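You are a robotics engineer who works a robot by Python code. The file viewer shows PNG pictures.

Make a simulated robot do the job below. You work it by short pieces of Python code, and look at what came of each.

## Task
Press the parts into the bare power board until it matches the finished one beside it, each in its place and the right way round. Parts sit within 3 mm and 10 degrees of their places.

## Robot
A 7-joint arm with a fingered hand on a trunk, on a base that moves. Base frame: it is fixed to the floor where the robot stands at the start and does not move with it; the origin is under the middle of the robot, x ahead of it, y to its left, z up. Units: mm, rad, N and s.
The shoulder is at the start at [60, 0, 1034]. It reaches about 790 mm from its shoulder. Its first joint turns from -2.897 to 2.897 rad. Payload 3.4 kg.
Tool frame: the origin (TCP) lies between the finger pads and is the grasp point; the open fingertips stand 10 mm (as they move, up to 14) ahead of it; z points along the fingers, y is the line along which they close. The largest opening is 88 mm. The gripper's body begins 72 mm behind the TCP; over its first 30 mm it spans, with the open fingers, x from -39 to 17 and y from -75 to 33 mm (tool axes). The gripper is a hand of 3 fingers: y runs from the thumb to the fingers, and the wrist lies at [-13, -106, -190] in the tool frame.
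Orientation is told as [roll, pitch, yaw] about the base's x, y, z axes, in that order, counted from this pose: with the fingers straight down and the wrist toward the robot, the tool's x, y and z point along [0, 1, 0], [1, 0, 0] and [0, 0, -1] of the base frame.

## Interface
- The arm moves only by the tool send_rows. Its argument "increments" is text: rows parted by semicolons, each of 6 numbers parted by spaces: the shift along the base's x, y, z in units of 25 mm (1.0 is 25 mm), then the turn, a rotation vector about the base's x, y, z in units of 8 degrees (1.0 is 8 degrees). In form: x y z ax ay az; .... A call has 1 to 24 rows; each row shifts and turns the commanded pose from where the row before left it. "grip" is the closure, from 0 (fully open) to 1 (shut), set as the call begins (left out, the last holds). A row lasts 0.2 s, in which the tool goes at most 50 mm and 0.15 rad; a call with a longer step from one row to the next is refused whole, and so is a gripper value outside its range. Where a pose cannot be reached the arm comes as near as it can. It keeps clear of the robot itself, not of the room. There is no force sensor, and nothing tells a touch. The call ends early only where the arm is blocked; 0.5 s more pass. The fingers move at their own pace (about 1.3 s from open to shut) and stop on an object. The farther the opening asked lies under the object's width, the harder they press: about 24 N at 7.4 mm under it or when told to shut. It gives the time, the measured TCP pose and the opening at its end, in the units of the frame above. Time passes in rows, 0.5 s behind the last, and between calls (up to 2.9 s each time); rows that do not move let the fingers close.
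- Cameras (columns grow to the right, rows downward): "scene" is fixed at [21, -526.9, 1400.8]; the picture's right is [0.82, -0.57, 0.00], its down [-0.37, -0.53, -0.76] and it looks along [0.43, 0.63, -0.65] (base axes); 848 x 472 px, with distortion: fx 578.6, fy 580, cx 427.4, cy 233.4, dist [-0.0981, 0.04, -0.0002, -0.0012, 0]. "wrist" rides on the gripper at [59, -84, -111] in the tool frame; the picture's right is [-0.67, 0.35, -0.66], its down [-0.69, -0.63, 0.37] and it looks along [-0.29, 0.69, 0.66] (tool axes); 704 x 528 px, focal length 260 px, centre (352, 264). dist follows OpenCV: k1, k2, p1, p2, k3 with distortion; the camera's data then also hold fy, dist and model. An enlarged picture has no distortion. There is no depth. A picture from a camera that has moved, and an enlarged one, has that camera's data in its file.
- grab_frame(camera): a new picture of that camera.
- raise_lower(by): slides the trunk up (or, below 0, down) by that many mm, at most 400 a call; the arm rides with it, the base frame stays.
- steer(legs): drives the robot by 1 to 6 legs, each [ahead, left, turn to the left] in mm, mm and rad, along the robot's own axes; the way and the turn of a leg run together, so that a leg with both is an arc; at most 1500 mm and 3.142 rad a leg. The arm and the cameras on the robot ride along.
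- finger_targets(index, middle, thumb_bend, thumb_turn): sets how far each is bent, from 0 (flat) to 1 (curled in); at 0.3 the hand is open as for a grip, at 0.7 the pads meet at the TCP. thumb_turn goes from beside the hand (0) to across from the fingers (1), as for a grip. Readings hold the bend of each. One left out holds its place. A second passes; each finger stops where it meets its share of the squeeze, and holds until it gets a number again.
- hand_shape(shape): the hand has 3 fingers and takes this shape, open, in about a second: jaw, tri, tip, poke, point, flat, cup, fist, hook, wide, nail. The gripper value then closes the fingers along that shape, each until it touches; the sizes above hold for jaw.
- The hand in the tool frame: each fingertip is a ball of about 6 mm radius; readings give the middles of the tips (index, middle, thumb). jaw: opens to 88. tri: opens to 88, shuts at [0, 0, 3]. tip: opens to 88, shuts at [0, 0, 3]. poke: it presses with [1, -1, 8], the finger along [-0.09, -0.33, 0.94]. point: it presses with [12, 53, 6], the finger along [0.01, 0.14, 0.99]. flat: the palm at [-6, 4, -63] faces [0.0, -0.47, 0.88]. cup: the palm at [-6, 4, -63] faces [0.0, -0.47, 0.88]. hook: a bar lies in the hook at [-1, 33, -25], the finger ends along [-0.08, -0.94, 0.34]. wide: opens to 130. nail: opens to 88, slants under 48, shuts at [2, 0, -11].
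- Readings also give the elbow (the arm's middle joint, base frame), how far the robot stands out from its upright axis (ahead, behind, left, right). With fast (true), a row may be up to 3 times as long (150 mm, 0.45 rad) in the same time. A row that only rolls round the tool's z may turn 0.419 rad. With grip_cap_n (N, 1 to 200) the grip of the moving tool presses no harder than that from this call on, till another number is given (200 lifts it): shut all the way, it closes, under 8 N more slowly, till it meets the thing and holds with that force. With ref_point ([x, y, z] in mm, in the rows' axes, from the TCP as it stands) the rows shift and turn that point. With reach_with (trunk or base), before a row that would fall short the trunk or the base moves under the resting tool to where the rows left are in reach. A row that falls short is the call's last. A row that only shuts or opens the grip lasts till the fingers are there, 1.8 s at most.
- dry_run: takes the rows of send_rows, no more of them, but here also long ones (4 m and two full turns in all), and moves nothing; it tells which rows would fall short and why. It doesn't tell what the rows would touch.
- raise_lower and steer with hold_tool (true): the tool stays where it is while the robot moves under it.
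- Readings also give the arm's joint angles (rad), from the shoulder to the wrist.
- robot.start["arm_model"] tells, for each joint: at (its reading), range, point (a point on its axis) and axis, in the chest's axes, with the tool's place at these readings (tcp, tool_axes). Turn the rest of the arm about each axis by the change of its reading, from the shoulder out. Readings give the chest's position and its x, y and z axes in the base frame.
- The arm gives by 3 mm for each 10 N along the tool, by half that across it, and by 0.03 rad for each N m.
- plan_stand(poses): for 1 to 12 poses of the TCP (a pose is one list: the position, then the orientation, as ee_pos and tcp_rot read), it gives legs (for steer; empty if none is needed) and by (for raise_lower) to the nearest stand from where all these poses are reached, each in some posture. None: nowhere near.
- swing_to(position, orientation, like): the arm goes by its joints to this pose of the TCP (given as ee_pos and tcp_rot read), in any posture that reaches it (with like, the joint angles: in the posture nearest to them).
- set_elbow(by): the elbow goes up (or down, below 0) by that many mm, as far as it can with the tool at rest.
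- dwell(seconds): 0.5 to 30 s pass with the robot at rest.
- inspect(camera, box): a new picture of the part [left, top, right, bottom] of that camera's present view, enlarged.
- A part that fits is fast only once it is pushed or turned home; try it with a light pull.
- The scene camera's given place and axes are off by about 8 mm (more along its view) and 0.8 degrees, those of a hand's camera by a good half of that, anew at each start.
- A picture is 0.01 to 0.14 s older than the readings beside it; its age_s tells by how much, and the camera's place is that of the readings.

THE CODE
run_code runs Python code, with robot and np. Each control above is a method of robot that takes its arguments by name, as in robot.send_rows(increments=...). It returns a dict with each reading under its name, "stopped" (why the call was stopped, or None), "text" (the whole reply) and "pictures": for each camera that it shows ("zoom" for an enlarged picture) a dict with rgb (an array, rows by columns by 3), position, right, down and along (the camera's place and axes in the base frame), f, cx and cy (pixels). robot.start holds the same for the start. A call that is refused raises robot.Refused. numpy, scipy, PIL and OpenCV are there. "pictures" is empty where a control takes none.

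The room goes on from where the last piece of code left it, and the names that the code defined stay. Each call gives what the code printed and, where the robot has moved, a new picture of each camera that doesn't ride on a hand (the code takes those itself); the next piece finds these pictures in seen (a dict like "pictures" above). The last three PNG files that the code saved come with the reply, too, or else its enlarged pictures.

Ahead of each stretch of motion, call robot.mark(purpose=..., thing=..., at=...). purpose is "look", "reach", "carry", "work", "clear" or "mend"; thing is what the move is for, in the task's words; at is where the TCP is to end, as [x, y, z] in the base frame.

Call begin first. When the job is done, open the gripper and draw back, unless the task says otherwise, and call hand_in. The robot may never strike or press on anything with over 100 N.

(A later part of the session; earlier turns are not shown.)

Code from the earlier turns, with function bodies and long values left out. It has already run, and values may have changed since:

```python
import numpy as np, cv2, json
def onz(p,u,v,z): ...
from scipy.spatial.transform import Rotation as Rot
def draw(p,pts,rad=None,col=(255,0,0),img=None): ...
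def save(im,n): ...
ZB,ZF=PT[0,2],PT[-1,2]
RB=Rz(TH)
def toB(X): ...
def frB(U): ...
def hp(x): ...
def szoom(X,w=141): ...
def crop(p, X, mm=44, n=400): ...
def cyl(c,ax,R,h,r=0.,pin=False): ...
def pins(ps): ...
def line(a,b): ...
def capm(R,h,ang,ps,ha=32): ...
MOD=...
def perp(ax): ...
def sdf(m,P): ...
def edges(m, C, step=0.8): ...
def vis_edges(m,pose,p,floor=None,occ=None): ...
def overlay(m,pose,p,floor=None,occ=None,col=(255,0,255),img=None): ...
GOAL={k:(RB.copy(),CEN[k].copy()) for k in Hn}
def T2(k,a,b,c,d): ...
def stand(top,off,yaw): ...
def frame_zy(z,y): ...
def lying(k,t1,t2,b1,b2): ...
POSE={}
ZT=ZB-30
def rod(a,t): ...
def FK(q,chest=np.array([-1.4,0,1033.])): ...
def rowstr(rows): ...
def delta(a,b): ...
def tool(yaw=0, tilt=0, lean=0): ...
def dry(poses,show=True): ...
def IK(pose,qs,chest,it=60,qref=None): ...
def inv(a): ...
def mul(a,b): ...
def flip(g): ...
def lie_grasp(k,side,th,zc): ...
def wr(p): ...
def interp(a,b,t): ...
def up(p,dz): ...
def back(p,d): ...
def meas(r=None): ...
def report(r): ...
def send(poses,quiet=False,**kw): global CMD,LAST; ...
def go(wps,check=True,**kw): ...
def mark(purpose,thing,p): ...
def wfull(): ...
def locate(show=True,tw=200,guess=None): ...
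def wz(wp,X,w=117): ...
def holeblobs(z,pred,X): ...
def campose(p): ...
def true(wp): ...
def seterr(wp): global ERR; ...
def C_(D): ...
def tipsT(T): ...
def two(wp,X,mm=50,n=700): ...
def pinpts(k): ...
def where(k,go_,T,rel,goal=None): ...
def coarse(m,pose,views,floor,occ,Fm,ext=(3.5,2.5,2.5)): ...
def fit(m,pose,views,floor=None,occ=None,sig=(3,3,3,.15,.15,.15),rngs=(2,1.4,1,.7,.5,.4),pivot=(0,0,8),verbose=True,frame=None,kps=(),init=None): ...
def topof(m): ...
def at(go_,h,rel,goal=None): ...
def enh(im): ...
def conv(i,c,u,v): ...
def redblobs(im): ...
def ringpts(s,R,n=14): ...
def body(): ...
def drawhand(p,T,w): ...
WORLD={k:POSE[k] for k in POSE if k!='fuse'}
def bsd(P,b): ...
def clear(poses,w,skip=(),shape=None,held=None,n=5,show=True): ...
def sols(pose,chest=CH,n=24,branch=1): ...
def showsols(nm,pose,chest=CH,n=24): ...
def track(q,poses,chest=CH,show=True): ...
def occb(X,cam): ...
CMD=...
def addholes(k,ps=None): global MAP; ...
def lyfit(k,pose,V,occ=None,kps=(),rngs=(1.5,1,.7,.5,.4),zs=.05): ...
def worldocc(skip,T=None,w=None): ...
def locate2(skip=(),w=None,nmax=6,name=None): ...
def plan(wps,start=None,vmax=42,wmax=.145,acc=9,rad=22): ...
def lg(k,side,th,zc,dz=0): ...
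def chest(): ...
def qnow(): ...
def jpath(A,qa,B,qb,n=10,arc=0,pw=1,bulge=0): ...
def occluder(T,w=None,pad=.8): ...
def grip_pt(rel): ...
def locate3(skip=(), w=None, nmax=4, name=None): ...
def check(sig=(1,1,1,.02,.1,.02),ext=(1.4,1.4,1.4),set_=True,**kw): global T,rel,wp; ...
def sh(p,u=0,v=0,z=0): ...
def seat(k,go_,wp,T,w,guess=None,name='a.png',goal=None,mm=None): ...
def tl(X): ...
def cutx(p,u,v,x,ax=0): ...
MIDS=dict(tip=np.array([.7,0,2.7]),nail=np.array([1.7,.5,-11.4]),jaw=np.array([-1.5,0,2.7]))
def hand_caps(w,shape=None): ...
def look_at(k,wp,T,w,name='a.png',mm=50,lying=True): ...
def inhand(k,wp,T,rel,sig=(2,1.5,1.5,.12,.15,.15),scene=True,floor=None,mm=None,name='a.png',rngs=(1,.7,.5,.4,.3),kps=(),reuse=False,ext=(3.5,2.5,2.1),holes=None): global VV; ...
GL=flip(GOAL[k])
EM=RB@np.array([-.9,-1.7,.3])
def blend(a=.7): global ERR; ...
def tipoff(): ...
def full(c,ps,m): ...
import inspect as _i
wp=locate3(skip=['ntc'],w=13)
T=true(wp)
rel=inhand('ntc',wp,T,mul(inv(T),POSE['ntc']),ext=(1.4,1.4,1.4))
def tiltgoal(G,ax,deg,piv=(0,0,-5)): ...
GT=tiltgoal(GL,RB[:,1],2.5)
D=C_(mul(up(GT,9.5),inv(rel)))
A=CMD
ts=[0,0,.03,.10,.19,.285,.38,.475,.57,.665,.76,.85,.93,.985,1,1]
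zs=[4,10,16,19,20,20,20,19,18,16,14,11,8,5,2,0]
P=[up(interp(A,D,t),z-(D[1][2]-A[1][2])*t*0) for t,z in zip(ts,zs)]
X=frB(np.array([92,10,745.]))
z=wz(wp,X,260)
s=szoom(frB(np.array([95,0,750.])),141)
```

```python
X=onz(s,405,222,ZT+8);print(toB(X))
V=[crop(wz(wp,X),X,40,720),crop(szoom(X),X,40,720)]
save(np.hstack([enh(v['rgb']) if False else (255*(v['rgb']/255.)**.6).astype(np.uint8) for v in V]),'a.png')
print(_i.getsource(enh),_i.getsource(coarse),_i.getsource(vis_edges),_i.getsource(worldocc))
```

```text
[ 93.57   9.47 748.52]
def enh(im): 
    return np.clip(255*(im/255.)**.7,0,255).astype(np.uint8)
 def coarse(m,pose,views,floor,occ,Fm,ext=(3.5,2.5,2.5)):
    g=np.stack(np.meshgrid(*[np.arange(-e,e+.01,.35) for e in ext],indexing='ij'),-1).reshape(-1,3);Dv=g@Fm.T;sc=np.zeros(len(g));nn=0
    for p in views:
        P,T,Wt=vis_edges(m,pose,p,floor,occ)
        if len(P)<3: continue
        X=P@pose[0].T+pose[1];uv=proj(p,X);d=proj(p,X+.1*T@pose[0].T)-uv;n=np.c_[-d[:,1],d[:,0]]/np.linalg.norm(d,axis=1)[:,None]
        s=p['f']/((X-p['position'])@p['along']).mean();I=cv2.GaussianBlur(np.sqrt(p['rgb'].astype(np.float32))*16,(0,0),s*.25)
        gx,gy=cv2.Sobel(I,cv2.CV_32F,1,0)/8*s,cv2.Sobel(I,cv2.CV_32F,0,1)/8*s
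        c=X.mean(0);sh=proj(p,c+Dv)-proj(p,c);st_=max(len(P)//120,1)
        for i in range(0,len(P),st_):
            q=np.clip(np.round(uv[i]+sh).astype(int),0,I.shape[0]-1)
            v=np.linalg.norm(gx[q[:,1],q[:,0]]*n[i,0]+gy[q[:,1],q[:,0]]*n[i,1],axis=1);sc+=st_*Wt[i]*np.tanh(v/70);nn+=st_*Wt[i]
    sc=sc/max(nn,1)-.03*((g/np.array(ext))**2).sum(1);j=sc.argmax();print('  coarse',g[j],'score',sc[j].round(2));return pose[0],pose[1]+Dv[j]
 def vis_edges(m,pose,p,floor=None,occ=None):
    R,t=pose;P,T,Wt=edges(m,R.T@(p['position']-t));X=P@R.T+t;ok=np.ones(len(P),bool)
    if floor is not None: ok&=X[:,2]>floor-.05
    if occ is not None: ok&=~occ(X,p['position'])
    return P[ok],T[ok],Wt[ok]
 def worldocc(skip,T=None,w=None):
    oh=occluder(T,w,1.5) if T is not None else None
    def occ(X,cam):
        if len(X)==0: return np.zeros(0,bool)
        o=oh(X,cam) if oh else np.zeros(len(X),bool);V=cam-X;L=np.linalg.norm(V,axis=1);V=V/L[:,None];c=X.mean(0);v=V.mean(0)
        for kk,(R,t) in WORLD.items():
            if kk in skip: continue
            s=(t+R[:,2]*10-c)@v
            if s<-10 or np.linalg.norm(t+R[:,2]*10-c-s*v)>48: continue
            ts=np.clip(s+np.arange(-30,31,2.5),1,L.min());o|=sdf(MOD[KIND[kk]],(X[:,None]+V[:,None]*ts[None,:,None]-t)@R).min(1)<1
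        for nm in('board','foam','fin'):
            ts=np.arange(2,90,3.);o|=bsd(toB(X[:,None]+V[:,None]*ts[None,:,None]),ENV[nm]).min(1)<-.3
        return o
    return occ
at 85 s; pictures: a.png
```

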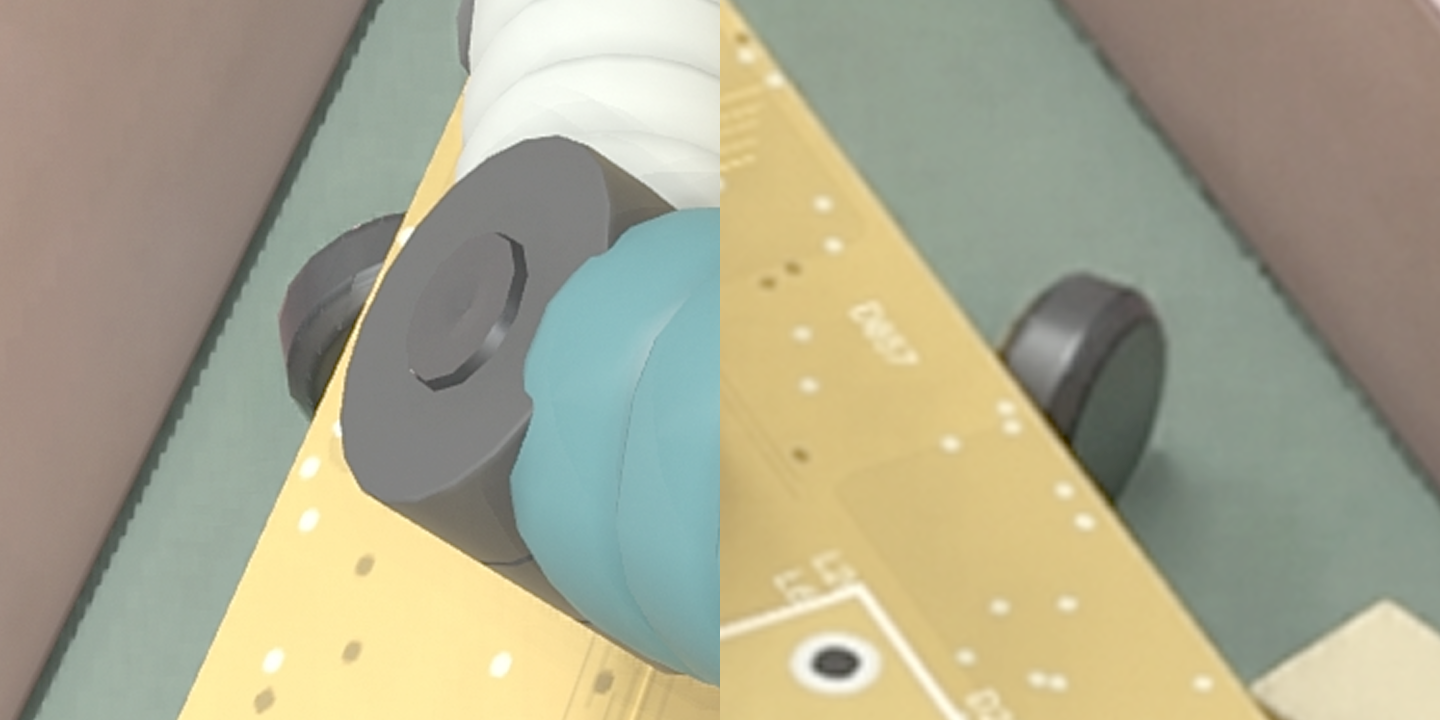

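```python
def rimpose(c,yaw):
    a=np.array([np.cos(np.radians(yaw)),np.sin(np.radians(yaw)),0]);t=np.radians(11.7)
    zax=a*np.cos(t)+np.array([0,0,np.sin(t)]);x=np.cross([0,0,1.],a);R=RB@np.stack([x,np.cross(zax,x),zax],1)
    return R,frB(np.array([c[0],c[1],ZT+7.2]))-R[:,2]*8.5
m=MOD['ntc'];oc=worldocc(['ntc'],T,0)
best=None
for yaw in (15,30,45):
    ps=rimpose((92,9),yaw);ini=coarse(m,ps,V[1:],ZT,oc,RB,(3.5,3.5,.1))
    q=fit(m,ini,V[1:],floor=ZT,occ=oc,sig=(2,2,.05,.01,.01,.2),frame=RB,pivot=(0,0,8.5),rngs=(1.5,1,.7,.5,.4))
    q=fit(m,q,V,floor=ZT,occ=oc,sig=(2,2,.1,.02,.02,.2),frame=RB,pivot=(0,0,8.5),rngs=(1,.7,.5,.4))
    print(toB(q[1]+q[0][:,2]*8.5),q[0].T@RB)
    if yaw==30: best=q
q=best;print(toB(pinpts('ntc')@q[0].T+q[1]))
save(np.hstack([overlay(m,q,c,ZT,oc) for c in V]),'a.png')
```

```text
coarse [-1.05 -1.05 -0.1 ] score 0.51
  fit shift [ 0.9  -0.82 -0.  ] turn [ 0.1   0.11 23.41] med 0.07 n 48 sd [0.14 0.16 0.05] [0.53 0.55 1.52] kp []
  fit shift [-0.09 -0.16  0.02] turn [0.11 0.34 0.35] med 0.05 n 62 sd [0.1  0.13 0.09] [0.94 0.99 1.55] kp []
[ 91.76   6.97 747.64] [[-0.63  0.78  0.01]
 [-0.15 -0.13  0.98]
 [ 0.77  0.61  0.2 ]]
  coarse [-0.35 -1.75 -0.1 ] score 0.64
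  fit shift [ 0.23 -0.13 -0.  ] turn [0.06 0.1  9.04] med 0.07 n 48 sd [0.13 0.16 0.05] [0.54 0.55 1.36] kp []
  fit shift [-0.13 -0.14  0.02] turn [ 0.13  0.37 -0.28] med 0.07 n 64 sd [0.1  0.13 0.09] [0.94 0.99 1.56] kp []
[ 91.75   6.98 747.64] [[-0.63  0.78  0.01]
 [-0.15 -0.13  0.98]
 [ 0.77  0.61  0.2 ]]
  coarse [ 0.35 -1.75 -0.1 ] score 0.69
  fit shift [-0.45 -0.16 -0.  ] turn [ 0.02  0.07 -5.26] med 0.08 n 49 sd [0.13 0.16 0.05] [0.54 0.55 1.35] kp []
  fit shift [-0.15 -0.12  0.02] turn [ 0.12  0.4  -1.18] med 0.07 n 62 sd [0.1  0.12 0.09] [0.93 0.99 1.57] kp []
[ 91.75   6.98 747.64] [[-0.62  0.78  0.01]
 [-0.15 -0.13  0.98]
 [ 0.77  0.61  0.2 ]]
[[ 80.09  -2.39 748.44]
 [ 81.22  -1.42 741.09]]
at 85 s; pictures: a.png
```

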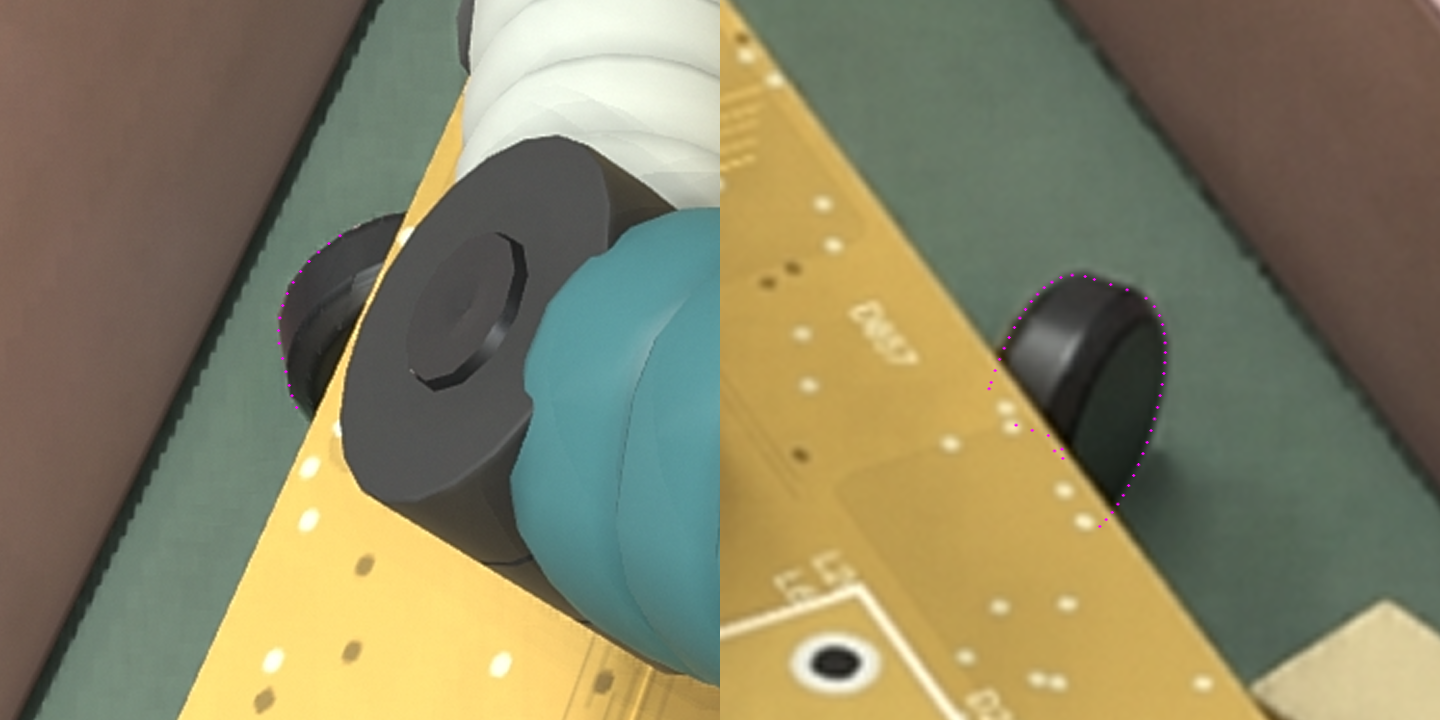

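```python
POSE['ntc']=q;WORLD['ntc']=q
cen=q[1]+q[0][:,2]*8.5
def trench_grasp(yaw,tilt,off=(0,0,0),lean=0):
    a=RB@np.array([np.cos(np.radians(yaw)),np.sin(np.radians(yaw)),0]);y=np.cross(a,[0,0,1.]);z=-(np.sin(np.radians(tilt))*a+np.cos(np.radians(tilt))*np.array([0,0,1.]))
    R=np.stack([np.cross(y,z),y,z],1)@Rot.from_euler('x',lean,degrees=True).as_matrix();return R,cen+RB@np.array(off,float)-R@MIDS['tip']
for yaw in (10,15,20,25,30,38):
    for tl in (5,10,15,20):
        g=trench_grasp(yaw,tl,(0,0,.6));print(yaw,tl,clear(g,16,shape='tip',n=4,show=False))
```

```text
10 5 [('bench', (1.2, 'f', 0)), ('foam', (1.9, 'f', 0)), ('bcon', (2.2, 'f', 0)), ('ntc', (2.2, 'f', 0))]
10 10 [('foam', (-0.7, 'f', 0)), ('bench', (1.2, 'f', 0)), ('bcon', (2.1, 'f', 0)), ('ntc', (2.2, 'f', 0))]
10 15 [('foam', (-3.2, 'f', 0)), ('meter', (-1.7, 'b', 0)), ('bench', (1.2, 'f', 0)), ('bcon', (2.1, 'f', 0))]
10 20 [('foam', (-5.7, 'f', 0)), ('meter', (-3.2, 'b', 0)), ('bench', (1.3, 'f', 0)), ('bcon', (2.1, 'f', 0))]
15 5 [('foam', (-0.6, 'f', 0)), ('board', (0.5, 'f', 0)), ('bench', (1.2, 'f', 0)), ('bcon', (2.4, 'f', 0))]
15 10 [('foam', (-3.1, 'f', 0)), ('bench', (1.2, 'f', 0)), ('board', (2.5, 'f', 0)), ('bcon', (2.6, 'f', 0))]
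15 15 [('foam', (-5.6, 'f', 0)), ('meter', (-3.5, 'b', 0)), ('bench', (1.2, 'f', 0)), ('ntc', (2.6, 'f', 0))]
15 20 [('meter', (-9.7, 'b', 0)), ('foam', (-8.0, 'f', 0)), ('bench', (1.3, 'f', 0)), ('ntc', (2.6, 'f', 0))]
20 5 [('foam', (-2.9, 'f', 0)), ('board', (-1.5, 'f', 0)), ('bench', (1.2, 'f', 0)), ('ntc', (3.0, 'f', 0))]
20 10 [('foam', (-5.2, 'f', 0)), ('board', (0.4, 'f', 0)), ('bench', (1.2, 'f', 0)), ('ntc', (3.0, 'f', 0))]
20 15 [('foam', (-7.2, 'f', 0)), ('bench', (1.2, 'f', 0)), ('board', (2.0, 'f', 0)), ('meter', (3.0, 'b', 0))]
20 20 [('foam', (-8.8, 'f', 0)), ('meter', (-4.9, 'b', 0)), ('bench', (1.3, 'f', 0)), ('board', (2.8, 'f', 0))]
25 5 [('foam', (-4.8, 'f', 0)), ('board', (-3.4, 'f', 0)), ('bench', (1.2, 'f', 0)), ('ntc', (3.3, 'f', 0))]
25 10 [('foam', (-6.7, 'f', 0)), ('board', (-1.7, 'f', 0)), ('bench', (1.2, 'f', 0)), ('ntc', (3.3, 'f', 0))]
25 15 [('foam', (-8.8, 'f', 0)), ('board', (0.0, 'f', 0)), ('bench', (1.2, 'f', 0)), ('ntc', (3.3, 'f', 0))]
25 20 [('foam', (-10.2, 'f', 0)), ('bench', (1.3, 'f', 0)), ('board', (1.5, 'f', 0)), ('ntc', (3.3, 'f', 0))]
30 5 [('foam', (-6.7, 'f', 0)), ('board', (-5.3, 'f', 0)), ('bench', (1.2, 'f', 0)), ('ntc', (3.5, 'f', 0))]
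30 10 [('foam', (-8.7, 'f', 0)), ('board', (-3.7, 'f', 0)), ('bench', (1.2, 'f', 0)), ('ntc', (3.5, 'f', 0))]
30 15 [('foam', (-9.4, 'f', 0)), ('board', (-2.0, 'f', 0)), ('bench', (1.2, 'f', 0)), ('ntc', (3.5, 'f', 0))]
30 20 [('foam', (-11.0, 'f', 0)), ('board', (-0.5, 'f', 0)), ('bench', (1.3, 'f', 0)), ('ntc', (3.5, 'f', 0))]
38 5 [('foam', (-8.5, 'f', 0)), ('board', (-8.0, 'f', 0)), ('bench', (1.2, 'f', 0)), ('ntc', (3.6, 'f', 0))]
38 10 [('foam', (-10.2, 'f', 0)), ('board', (-6.5, 'f', 0)), ('bench', (1.2, 'f', 0)), ('ntc', (3.6, 'f', 0))]
38 15 [('foam', (-11.6, 'f', 0)), ('board', (-5.2, 'f', 0)), ('bench', (1.2, 'f', 0)), ('ntc', (3.6, 'f', 0))]
38 20 [('foam', (-12.3, 'f', 0)), ('board', (-3.7, 'f', 0)), ('bench', (1.3, 'f', 0)), ('ntc', (3.6, 'f', 0))]
at 85 s; pictures: none, as the robot has not moved
```

```python
g=trench_grasp(12,6,(0,0,.8));print(toB(g[1]));clear(g,15,shape='tip',n=6);clear(g,6,shape='tip',n=6)
clear(T,88,shape='tip')
# rel after the disc has turned to the closing line
qq=rimpose((91.75,7),12);rel0=mul(inv(g),qq)
for GG in (GOAL['ntc'],flip(GOAL['ntc'])):
    D=mul(up(GG,3),inv(rel0));print('z',D[0][:,2]@RB,'y',D[0][:,1]@RB)
    if (D[0][:,2]@RB)[1]>0:
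        GL=GG
        for d in (0,-3,-6,-9):
            D=mul(up(tiltgoal(GG,RB[:,0],d),3),inv(rel0));print(d,np.degrees(np.arccos(-D[0][2,2])).round(1));clear(D,6,shape='tip',skip=['ntc'])
        showsols('ins',D)
showsols('pick',g);print(qnow())
```

```text
[ 91.35   6.89 751.2 ]
  clear [('foam', (0.5, 'f', 0)), ('bench', (1.4, 'f', 0)), ('ntc', (1.9, 'f', 0)), ('board', (2.3, 'f', 0)), ('bcon', (2.7, 'f', 0)), ('meter', (8.8, 'b', 0))]
  clear [('ntc', (-2.1, 'f', 0)), ('foam', (0.9, 'f', 0)), ('bench', (1.4, 'f', 0)), ('board', (2.9, 'f', 0)), ('bcon', (5.5, 'f', 0)), ('meter', (8.8, 'b', 0))]
  clear [('board', (5.4, 'f', 0)), ('bcon', (32.4, 'f', 0)), ('bench', (35.4, 'f', 0)), ('foam', (37.8, 'f', 0)), ('ntc', (43.8, 'f', 0))]
z [-0.   -0.95 -0.3 ] y [-1. -0.  0.]
z [ 0.    0.95 -0.3 ] y [ 1. -0.  0.]
0 72.3
  clear [('fin_big', (-26.5, 'b', 0)), ('fin_choke', (-18.1, 'b', 0)), ('board', (-5.6, 'b', 0)), ('fin_rect', (-4.8, 'b', 0)), ('fin_y1', (-1.7, 'b', 0))]
-3 69.3
  clear [('fin_big', (-16.5, 'b', 0)), ('fin_choke', (-10.6, 'b', 0)), ('board', (0.4, 'b', 0)), ('fin_rect', (2.2, 'b', 0)), ('fin_bdisc', (5.2, 'b', 0))]
-6 66.3
  clear [('fin_big', (-6.4, 'b', 0)), ('fin_choke', (-3.0, 'b', 0)), ('board', (4.7, 'f', 0)), ('fin_rect', (9.8, 'b', 0)), ('fin_bdisc', (11.8, 'b', 0))]
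-9 63.3
  clear [('fin_big', (3.6, 'b', 0)), ('board', (4.6, 'f', 0)), ('fin_choke', (4.7, 'b', 0)), ('fin_rect', (17.8, 'b', 0)), ('fin', (18.5, 'b', 0))]
ins wrist [302. -70. 857.] d 309.0
     [ 0.2   0.91 -0.07  2.26  2.18  1.26 -1.86] margin 0.31 elbow [ 281.  -48. 1168.]
     [ 0.06  0.92 -0.19  2.26 -0.92 -1.34  1.35] margin 0.31 elbow [ 287.  -21. 1165.]
pick wrist [467. 183. 941.] d 456.0
     [-0.4   0.92  0.04  1.56 -0.67  1.12  2.34] margin 0.66 elbow [ 270.   89. 1165.]
     [-0.17  0.96  0.33  1.55  2.24 -1.24 -0.68] margin 0.62 elbow [ 286.   50. 1158.]
[-0.17  1.1   0.56  2.07  1.29 -1.67  1.17]
at 85 s; pictures: none, as the robot has not moved
```

```python
H=up(g,16)
mark('mend','black disc (thermistor)',H)
LAST=robot.hand_shape(shape='tip');SHAPE='tip';MID=MIDS['tip']
ERR=(np.eye(3),EM.copy())
P=plan([(C_(up(g,52)),30),(C_(H),8)]);print(len(P))
clear(P[:8],88);clear(P[7:],15);Q=track(qnow(),P,chest())
r=go([(C_(up(g,52)),30),(C_(H),8)],grip=1-15/88,grip_cap_n=12)
wp=locate3(skip=['ntc'],w=15);T=seterr(wp)
X=cen;V=[crop(wz(wp,X,180),X,60,720),crop(szoom(X),X,60,720)];oc=worldocc(['ntc'],T,15)
q=fit(m,POSE['ntc'],V,floor=ZT,occ=oc,sig=(1,1,.1,.04,.04,.1),frame=RB,pivot=(0,0,8.5),rngs=(1,.7,.5,.4));print(toB(q[1]+q[0][:,2]*8.5),q[0].T@RB)
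save(np.hstack([enh(overlay(m,q,c,ZT,oc)) for c in V]),'a.png')
```

```text
18
  clear [('board', (5.8, 'f', 0)), ('foam', (25.6, 'f', 7)), ('bcon', (33.4, 'f', 1)), ('bench', (35.8, 'f', 0)), ('ga', (44.4, 'f', 7))]
  clear [('board', (3.0, 'f', 10)), ('foam', (6.8, 'f', 10)), ('ntc', (6.9, 'f', 10)), ('meter', (10.6, 'b', 8)), ('bcon', (12.1, 'f', 10))]
   end [ 0.1   1.02  0.69  1.58  1.99 -1.42 -0.59] margins [2.6  1.03 1.84 0.46 0.84 0.44 1.85] err 0.0 maxstep 0.16
t 90.1 stop None at [ 92.03   3.63 767.5 ] off [ 1.58 -1.56  0.  ] [ 0.19 -0.06 -0.06] w 16.7 
  tips [[1.3, 12.1, 2.9], [-7.4, -2.9, -41.1], [0.4, -14.7, 1.9]] q [0.171, 1.082, 0.794, 1.578, 1.902, -1.487, -0.567] chest [0.0, 0.2, 1035.2]
locate: holes 19 ['ya', 'gl', 'hsa', 'ga'] med 0.08 px 0.52 sd 0.03
true [ 93.15   5.34 767.58] cmd-true [-2.7  -0.15 -0.08] [-0.16  0.05  0.05] meas-true [-1.12 -1.71 -0.08]
  fit shift [ 0.1  -0.05  0.01] turn [ 1.04  1.34 -1.27] med 0.08 n 78 sd [0.12 0.11 0.08] [1.24 1.46 1.25] kp []
[ 91.85   6.92 747.65] [[-0.61  0.79  0.04]
 [-0.13 -0.14  0.98]
 [ 0.78  0.59  0.19]]
at 90 s; pictures: scene, a.png
```

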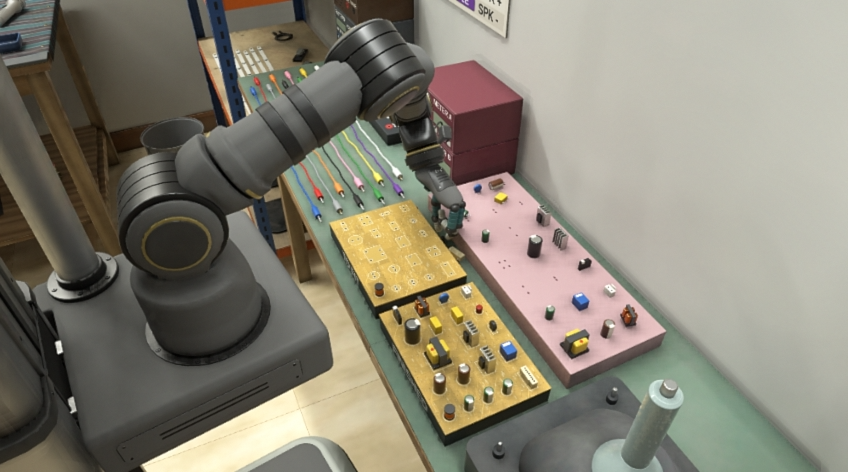

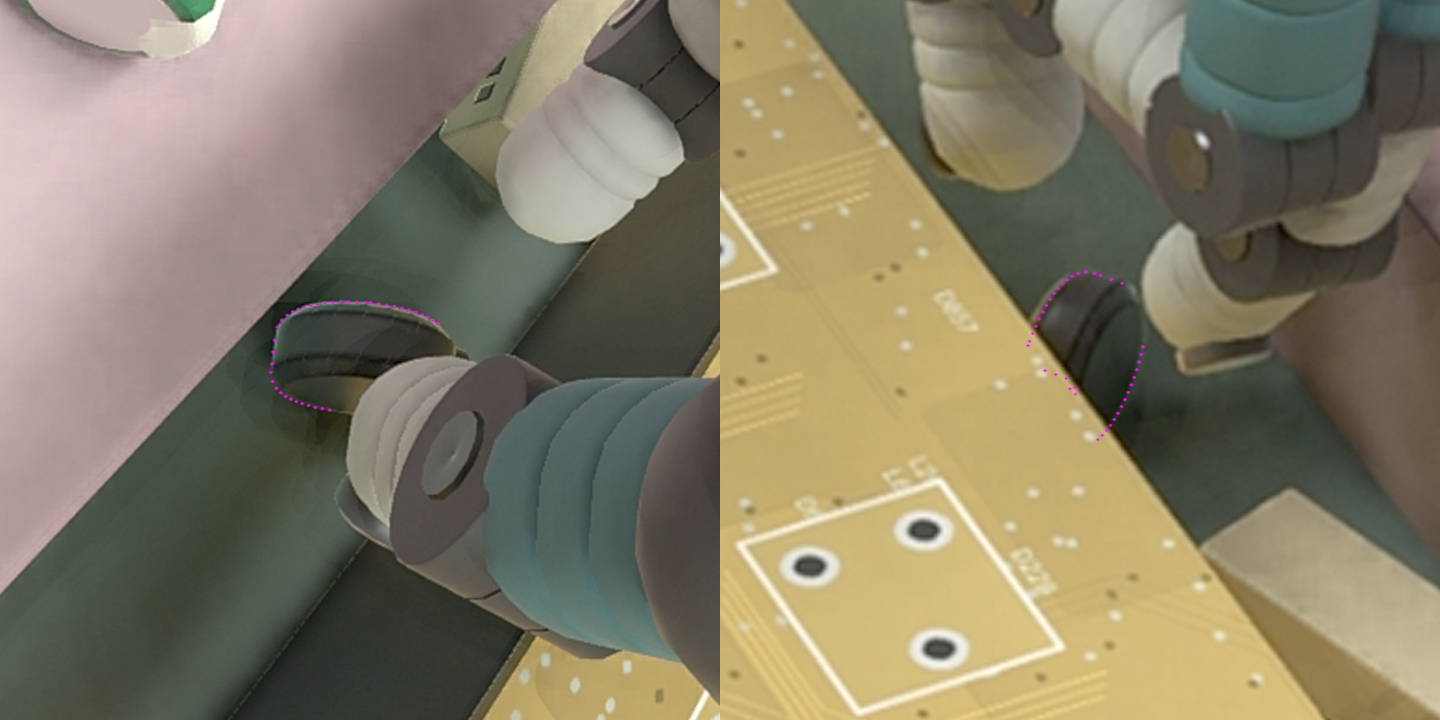

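```python
blend(.7)
mark('mend','black disc (thermistor)',g)
r=go([(C_(up(g,9)),5),(C_(g),4)])
wp=locate3(skip=['ntc'],w=15);T=true(wp);print('true',toB(T[1]),'off',(T[1]-g[1])@RB)
V=[crop(wz(wp,X,180),X,50,720),crop(szoom(X),X,50,720)];oc=worldocc(['ntc'],T,15)
tp=T[1]+(np.array([[0,13,0],[0,-13,0]])+MID)@T[0].T
save(np.hstack([enh(draw(c,tp,6,img=overlay(m,q,c,ZT,oc))) for c in V]),'a.png')
```

```text
t 91.4 stop None at [ 89.23   7.34 751.  ] off [ 0.04  1.07 -0.23] [ 0.27 -0.3   0.  ] w 16.7 
  tips [[1.3, 12.1, 2.9], [-7.4, -2.9, -41.1], [0.4, -14.7, 1.9]] q [0.15, 1.119, 0.775, 1.569, 1.887, -1.47, -0.541] chest [0.1, 0.2, 1035.2]
locate: holes 22 ['ya', 'yl', 'gl', 'ga'] med 0.09 px 0.32 sd 0.03
true [ 89.53   8.72 751.09] off [-1.82  1.84 -0.11]
at 91 s; pictures: scene, a.png
```

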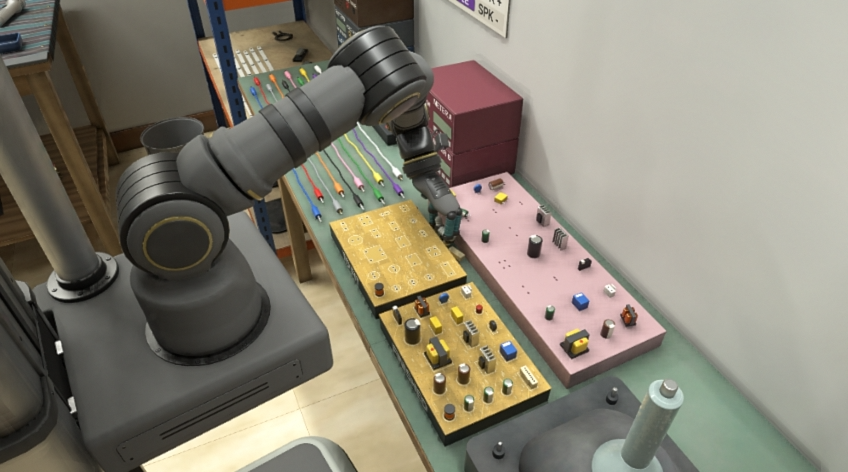

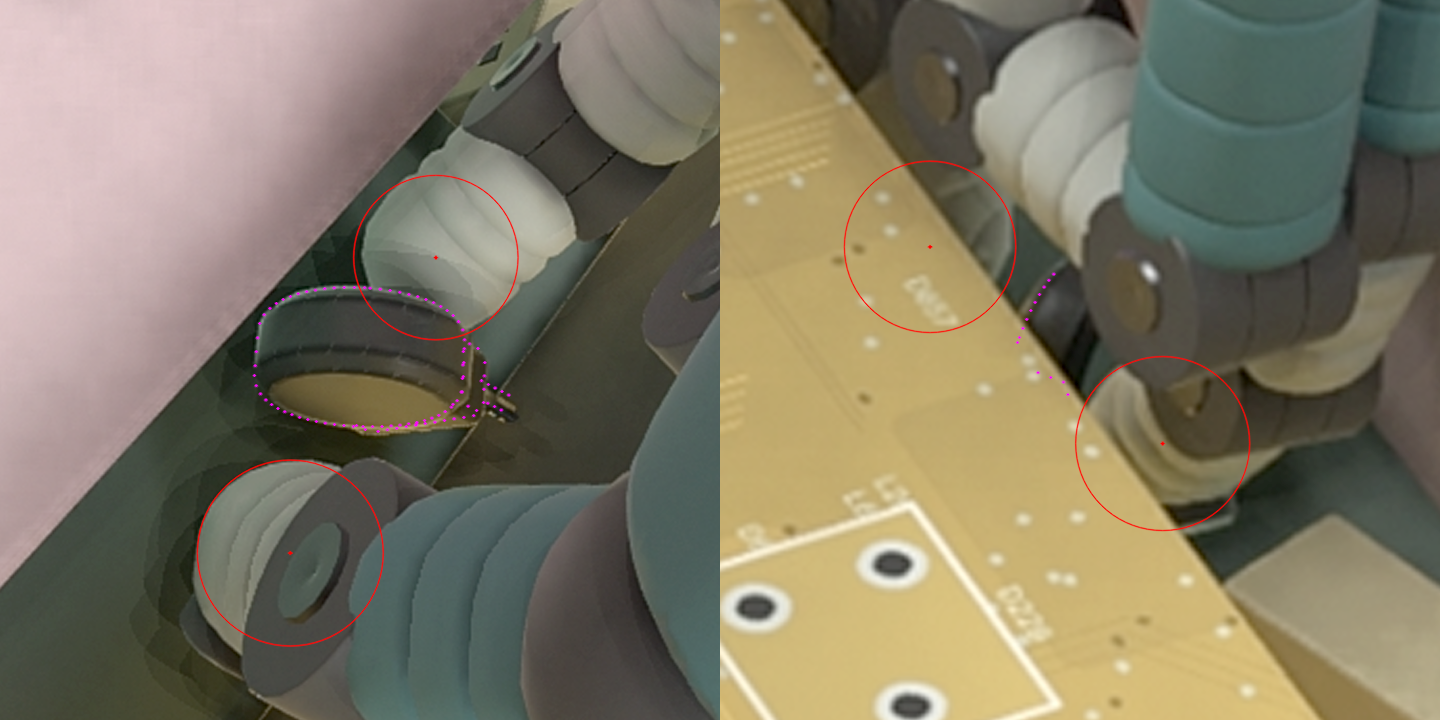

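```python
a=sh(CMD,1.3,-2.2,0)
r=send([a]*6,grip=1,grip_cap_n=10)
WH=6
wp=locate3(skip=['ntc'],w=6);T=true(wp);print('true',toB(T[1]),'off',(T[1]-g[1])@RB)
V=[crop(wz(wp,X,180),X,50,720),crop(szoom(X),X,50,720)];oc=worldocc(['ntc'],T,6)
qq=rimpose((91.8,7.5),16);ini=coarse(m,qq,V[:1],ZT,oc,RB,(2.1,2.1,.1))
q=fit(m,ini,V[:1],floor=ZT,occ=oc,sig=(1.5,1.5,.3,.06,.06,.2),frame=RB,pivot=(0,0,8.5),rngs=(1.5,1,.7,.5,.4));print(toB(q[1]+q[0][:,2]*8.5),q[0].T@RB)
rel=mul(inv(T),q);grip_pt(rel)
save(np.hstack([enh(overlay(m,q,c,ZT,oc)) for c in V]),'a.png')
```

```text
t 93.0 stop None at [ 91.17   4.61 750.8 ] off [ 0.68  0.53 -0.43] [ 0.27 -0.3   0.  ] w 6.9 
  tips [[2.2, 6.5, 2.9], [-6.8, -2.6, -44.8], [1.0, -5.5, 2.5]] q [0.157, 1.117, 0.773, 1.573, 1.885, -1.464, -0.546] chest [0.0, 0.2, 1035.2]
locate: holes 24 ['ya', 'yl', 'gl', 'ga'] med 0.1 px 0.34 sd 0.02
true [ 91.2    5.53 750.85] off [-0.15 -1.36 -0.34]
  coarse [-0.35 -0.7  -0.1 ] score 0.58
  fit shift [ 0.29 -0.08 -0.  ] turn [0.28 0.12 9.27] med 0.05 n 32 sd [0.23 0.38 0.29] [2.82 3.34 3.46] kp []
[ 91.74   6.72 747.62] [[-0.43  0.9   0.01]
 [-0.18 -0.09  0.98]
 [ 0.89  0.42  0.2 ]]
  pinch point in the part [-0.93  0.59  8.02]
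at 93 s; pictures: scene, a.png
```

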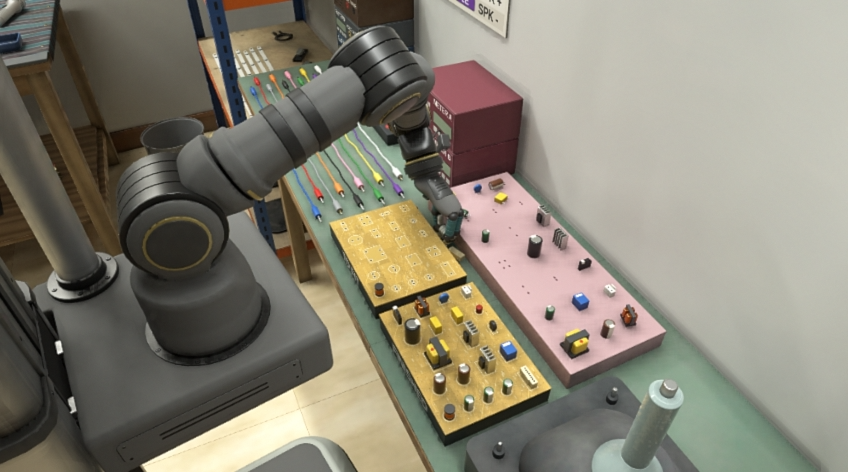

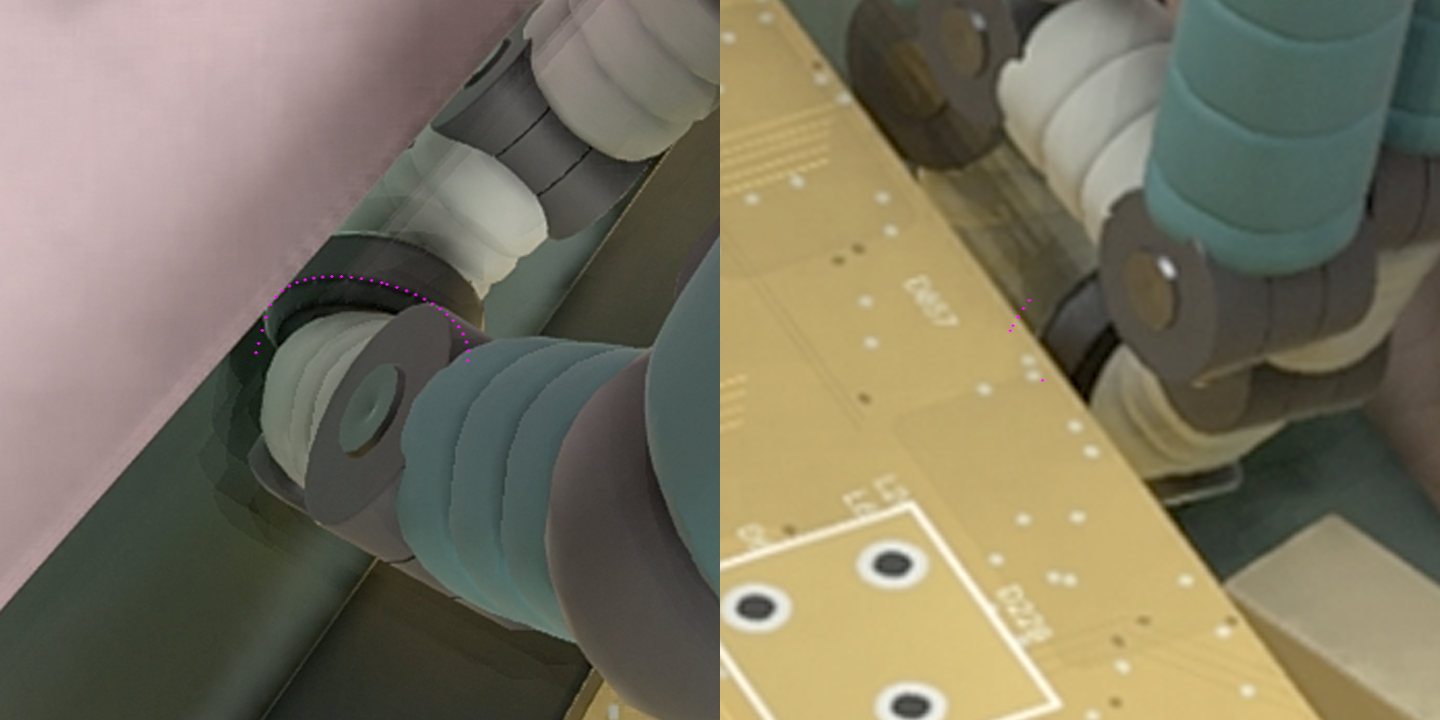

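```python
qq=rimpose((92,4),25);ini=coarse(m,qq,V,ZT,oc,RB,(2.1,2.1,.1))
q=fit(m,ini,V,floor=ZT,occ=oc,sig=(1.5,1.5,.3,.06,.06,.2),frame=RB,pivot=(0,0,8.5),rngs=(1.5,1,.7,.5,.4));print(toB(q[1]+q[0][:,2]*8.5),q[0].T@RB)
rel=mul(inv(T),q);grip_pt(rel)
save(np.hstack([enh(overlay(m,q,c,ZT,oc)) for c in V]),'b.png')
WORLD.pop('ntc',None)
S0=up(rimpose((58.2,-8),90),ZB-ZT)
D=mul(up(S0,4),inv(rel));ERR=(np.eye(3),EM.copy())
W=[(sh(CMD,-1,0,34),9),(C_(up(D,10)),30),(C_(D),6)];P=plan(W);print(len(P));clear(P,6,held=('ntc',rel));Q=track(qnow(),P,chest());print(D[0].T@RB)
```

```text
coarse [ 0.7 -0.7 -0.1] score 0.49
  fit shift [0.17 0.73 0.32] turn [ 0.49  1.74 -5.16] med 0.13 n 48 sd [0.19 0.21 0.19] [2.59 2.46 2.25] kp []
[ 92.87   4.03 747.94] [[-0.34  0.94  0.02]
 [-0.16 -0.08  0.98]
 [ 0.93  0.33  0.18]]
  pinch point in the part [1.93 0.23 7.88]
18
  clear [('board', (-0.6, 'p', 1)), ('foam', (4.7, 'f', 0)), ('bench', (8.4, 'p', 0)), ('bcon', (9.0, 'f', 0)), ('meter', (11.2, 'b', 0))]
   end [ 0.47  0.65  0.83  2.35  1.15 -0.84 -0.91] margins [2.39 0.96 1.72 0.21 0.93 0.52 2.07] err 0.0 maxstep 0.07
[[ 0.14  0.99 -0.08]
 [ 0.99 -0.14  0.01]
 [ 0.   -0.08 -1.  ]]
at 93 s; pictures: b.png
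```

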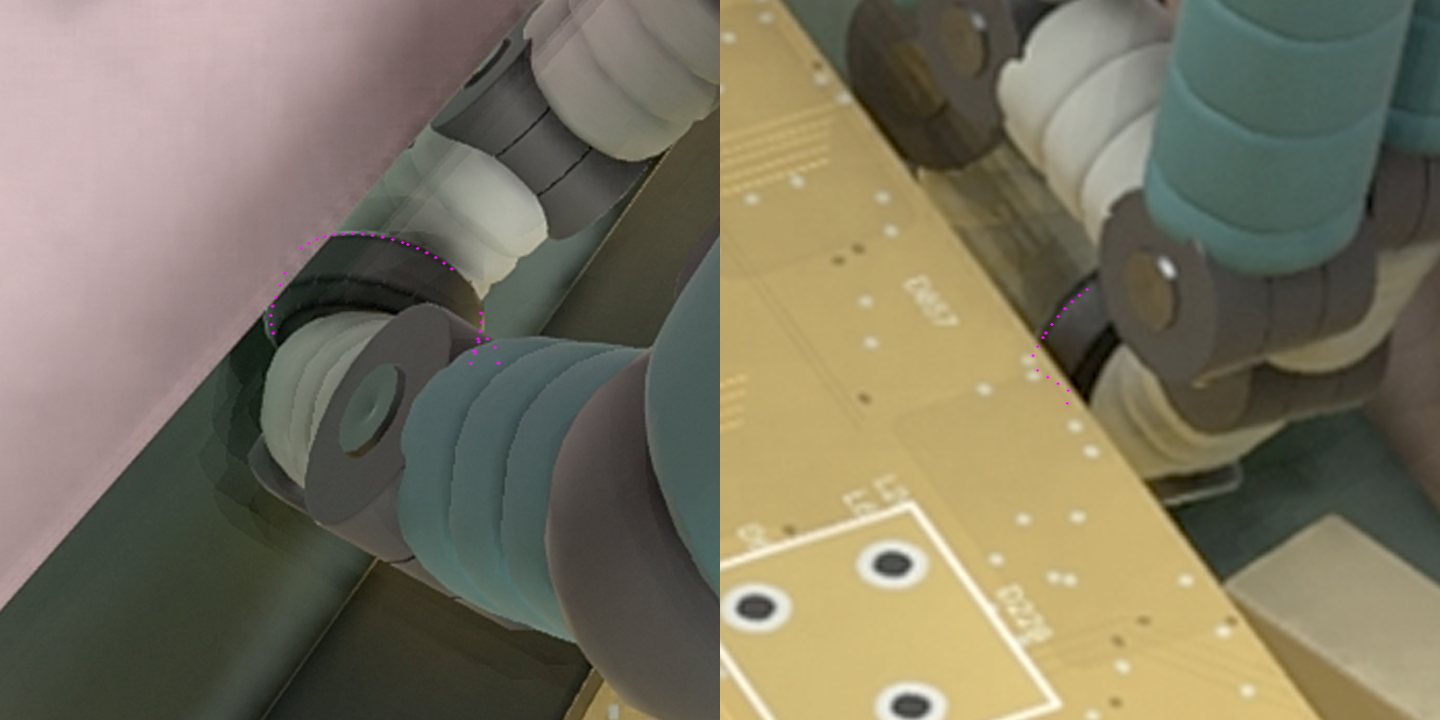

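```python
W=[(sh(CMD,.5,0,50),10),(C_(up(D,12)),30),(C_(D),6)];P=plan(W);print(len(P));clear(P,6,held=('ntc',rel))
mark('mend','black disc (thermistor)',D)
r=go(W)
wp=locate3(w=6);T=seterr(wp)
rel=inhand('ntc',wp,T,rel,sig=(1.5,1.5,1.5,.1,.15,.15),ext=(1.4,1.4,1.4));grip_pt(rel);pp=mul(T,rel);print(toB(pp[1]+pp[0][:,2]*8.5),pp[0].T@RB)
```

```text
19
  clear [('board', (0.1, 'p', 0)), ('foam', (4.5, 'f', 0)), ('bench', (9.0, 'p', 0)), ('bcon', (9.2, 'f', 0)), ('meter', (10.9, 'b', 2))]
t 97.4 stop None at [ 55.42 -10.24 785.7 ] off [0.15 0.6  0.83] [-0.11  0.22  0.02] w 6.8 
  tips [[2.2, 6.5, 2.9], [-6.9, -1.9, -50.0], [1.0, -5.5, 2.5]] q [0.52, 0.695, 0.885, 2.337, 1.152, -0.878, -0.951] chest [-0.7, 0.8, 1035.4]
locate: holes 37 ['ya', 'fin_bdisc', 'gl', 'bdisc'] med 0.08 px 0.26 sd 0.02
true [ 55.99  -8.95 785.01] cmd-true [-0.72 -1.89 -0.14] [ 0.19 -0.22 -0.01] meas-true [-0.57 -1.29  0.69]
  coarse [ 1.05 -0.7  -1.05] score 0.68
  fit shift [ 0.94 -0.73 -1.14] turn [0.17 0.47 0.52] med 0.06 n 129 sd [0.1  0.09 0.11] [0.98 1.34 0.85] kp []
  pinch point in the part [ 1.33 -0.56  6.58]
[ 57.43  -6.72 783.2 ] [[-1.    0.01  0.  ]
 [ 0.   -0.21  0.98]
 [ 0.01  0.98  0.21]]
at 97 s; pictures: scene, a.png
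```

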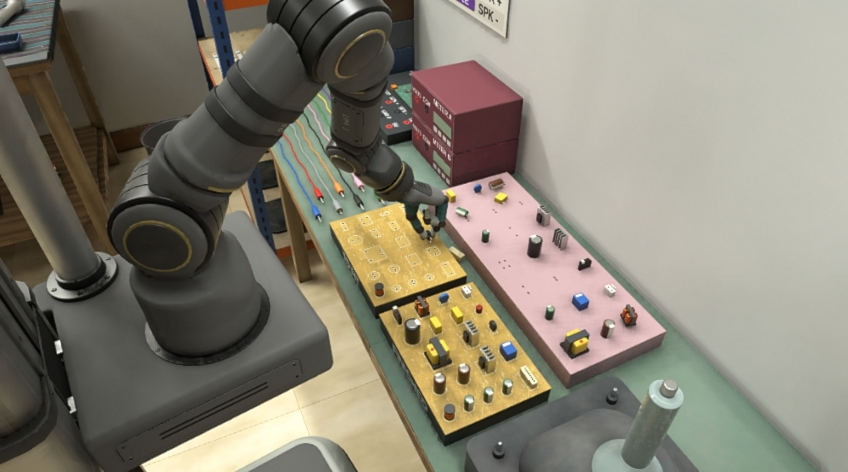

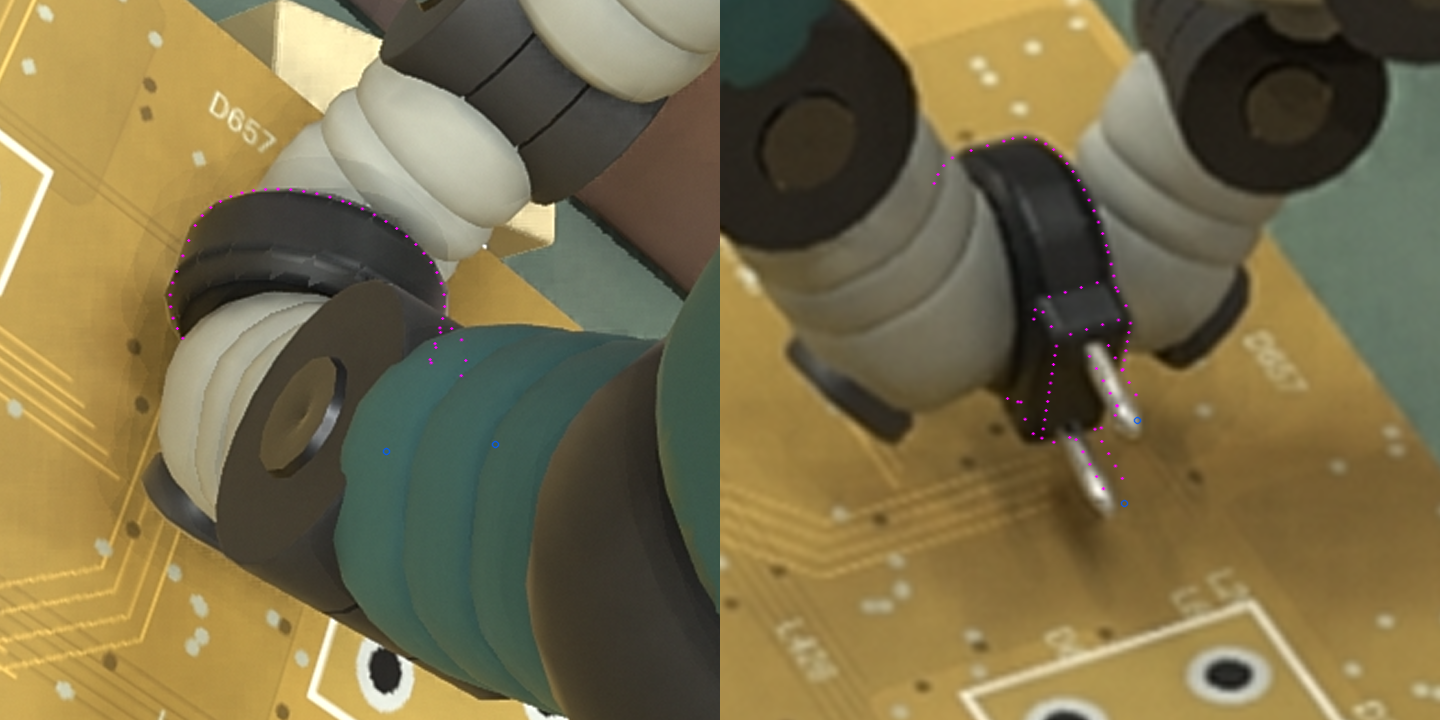

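```python
rel=inhand('ntc',wp,T,rel,sig=(1.5,1.5,1.5,.1,.15,.15),reuse=True,kps=[(1,(0,3.75,-6),413,433),(1,(0,-3.75,-6),391,514)],name='b.png');grip_pt(rel);pp=mul(T,rel);print(toB(pp[1]+pp[0][:,2]*8.5),pp[0].T@RB)
cen=pp[1]+pp[0][:,2]*8.5;dz=ZB+7.3-cen[2];print(dz,(T[1]+T[0]@MID)[2]+dz-ZB,toB(pinpts('ntc')@pp[0].T+pp[1])[:,2]+dz-ZB)
cen=cen+[0,0,dz];yaw=np.degrees(np.arctan2(*(pp[0][:,2]@RB)[[1,0]]))
g=trench_grasp(yaw,42,(0,.4,.7));print(yaw,toB(g[1]));clear(g,13)
print(np.degrees(np.arccos(-g[0][:,2]@pp[0][:,2])))
```

```text
fit shift [ 0.04 -0.27  0.02] turn [3.46 2.75 0.13] med 0.06 n 135 sd [0.1  0.07 0.1 ] [0.76 0.9  0.64] kp [-0.    0.02 -0.06 -0.08]
  pinch point in the part [ 1.07 -0.51  6.52]
[ 57.23  -6.71 783.2 ] [[-1.    0.01  0.06]
 [ 0.05 -0.26  0.96]
 [ 0.03  0.96  0.26]]
-5.383785710342295 6.356699784138641 [ 7.13 -0.1 ]
88.29379866527219 [ 57.27  -5.02 781.  ]
  clear [('board', (1.7, 'f', 0)), ('foam', (25.3, 'f', 0)), ('bcon', (30.5, 'f', 0)), ('bench', (31.7, 'f', 0)), ('gl', (36.8, 'f', 0))]
32.86738183603842
at 97 s; pictures: b.png
```

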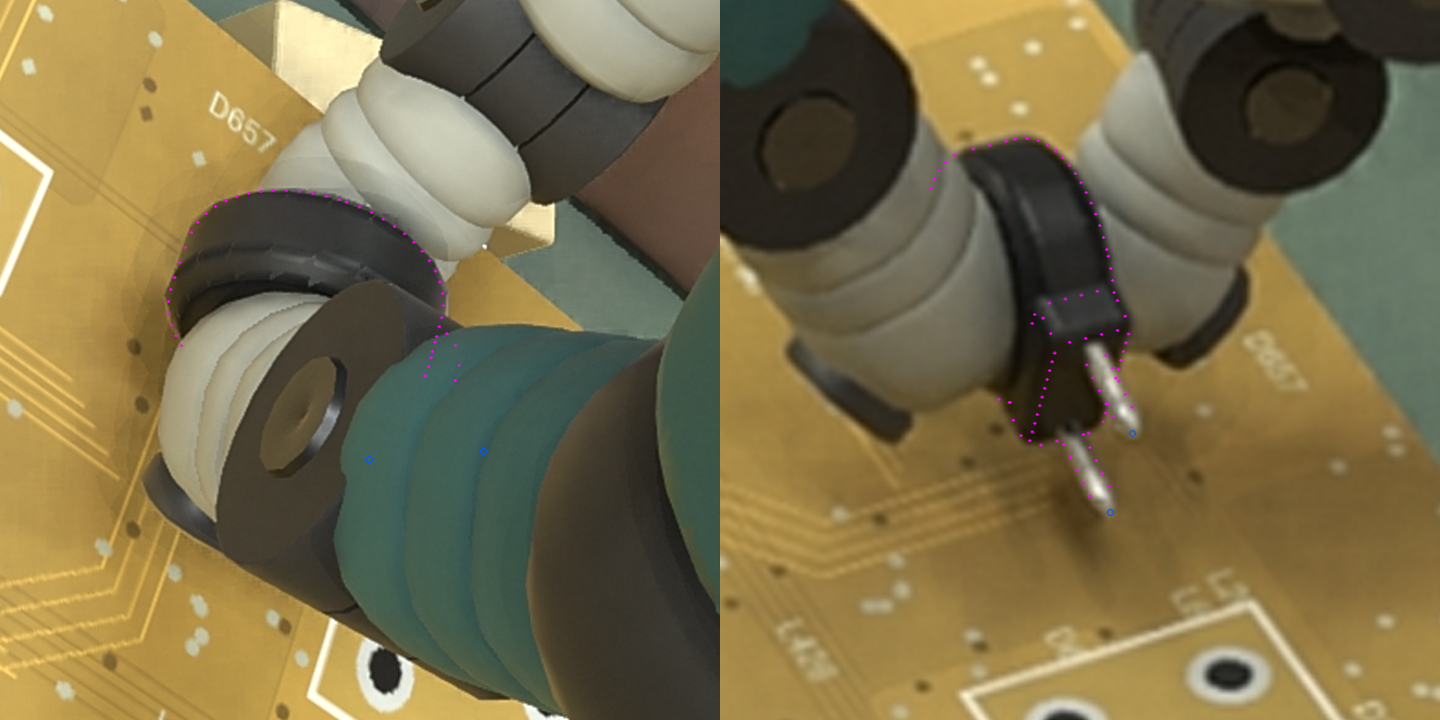

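```python
blend(.3)
S0=up(rimpose((57.3,-6.7),88.3),ZB-ZT+.5);D=mul(S0,inv(rel));print(toB(D[1]),toB(D[1]+D[0]@MID))
mark('mend','black disc (thermistor)',g)
r=go([(C_(D),3)])
A=CMD;B=C_(g)
P=[A,up(A,.6)]+[up(interp(A,B,t),.8*np.sin(np.pi*t)) for t in (.08,.27,.48,.69,.88,.98,1)]
r=send(P,grip=1-12/88)
wp=locate3(w=12);T=true(wp);print('true',toB(T[1]),'off',(T[1]-g[1])@RB)
X=cen;V=[crop(wz(wp,X),X,40,720),crop(szoom(X),X,40,720)];oc=worldocc(['ntc'],T,12)
qq=up(S0,-.5);ini=coarse(m,qq,V,ZB,oc,RB,(2.1,2.1,.1))
q=fit(m,ini,V,floor=ZB,occ=oc,sig=(1.5,1.5,.3,.06,.1,.1),frame=RB,pivot=(0,0,8.5),rngs=(1.5,1,.7,.5,.4));print(toB(q[1]+q[0][:,2]*8.5),q[0].T@RB)
rel=mul(inv(T),q);grip_pt(rel)
save(np.hstack([enh(overlay(m,q,c,ZB,oc)) for c in V]),'a.png')
```

```text
[ 55.93  -8.81 780.08] [ 56.18  -8.51 777.32]
t 99.8 stop None at [ 56.12 -10.23 780.3 ] off [1.04 0.34 0.05] [-0.05  0.29 -0.05] w 6.7 
  tips [[2.2, 6.5, 2.9], [-6.9, -1.9, -50.0], [1.0, -5.5, 2.5]] q [0.438, 0.737, 0.846, 2.334, 1.114, -0.998, -0.89] chest [-0.8, 0.8, 1035.4]
t 102.4 stop None at [ 56.73  -5.68 781.9 ] off [0.32 1.1  0.74] [ 0.26 -0.03 -0.31] w 13.8 
  tips [[0.7, 12.2, 3.2], [-7.2, -2.6, -41.0], [0.4, -13.4, 1.7]] q [0.051, 0.929, 0.723, 2.005, 1.429, -1.422, -1.438] chest [0.3, -0.3, 1034.9]
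locate: holes 37 ['fuse', 'ya', 'gl', 'bdisc'] med 0.15 px 0.25 sd 0.02
true [ 57.5   -4.55 781.74] off [0.23 0.47 0.74]
  coarse [-0.35  0.   -0.1 ] score 0.71
  fit shift [ 0.07 -0.4   0.2 ] turn [-1.21 -0.71 -1.39] med 0.08 n 129 sd [0.08 0.14 0.09] [1.17 0.86 0.83] kp []
[ 57.02  -7.1  777.82] [[-1.    0.05 -0.01]
 [-0.02 -0.18  0.98]
 [ 0.05  0.98  0.18]]
  pinch point in the part [-0.38  1.16 10.04]
at 102 s; pictures: scene, a.png
```

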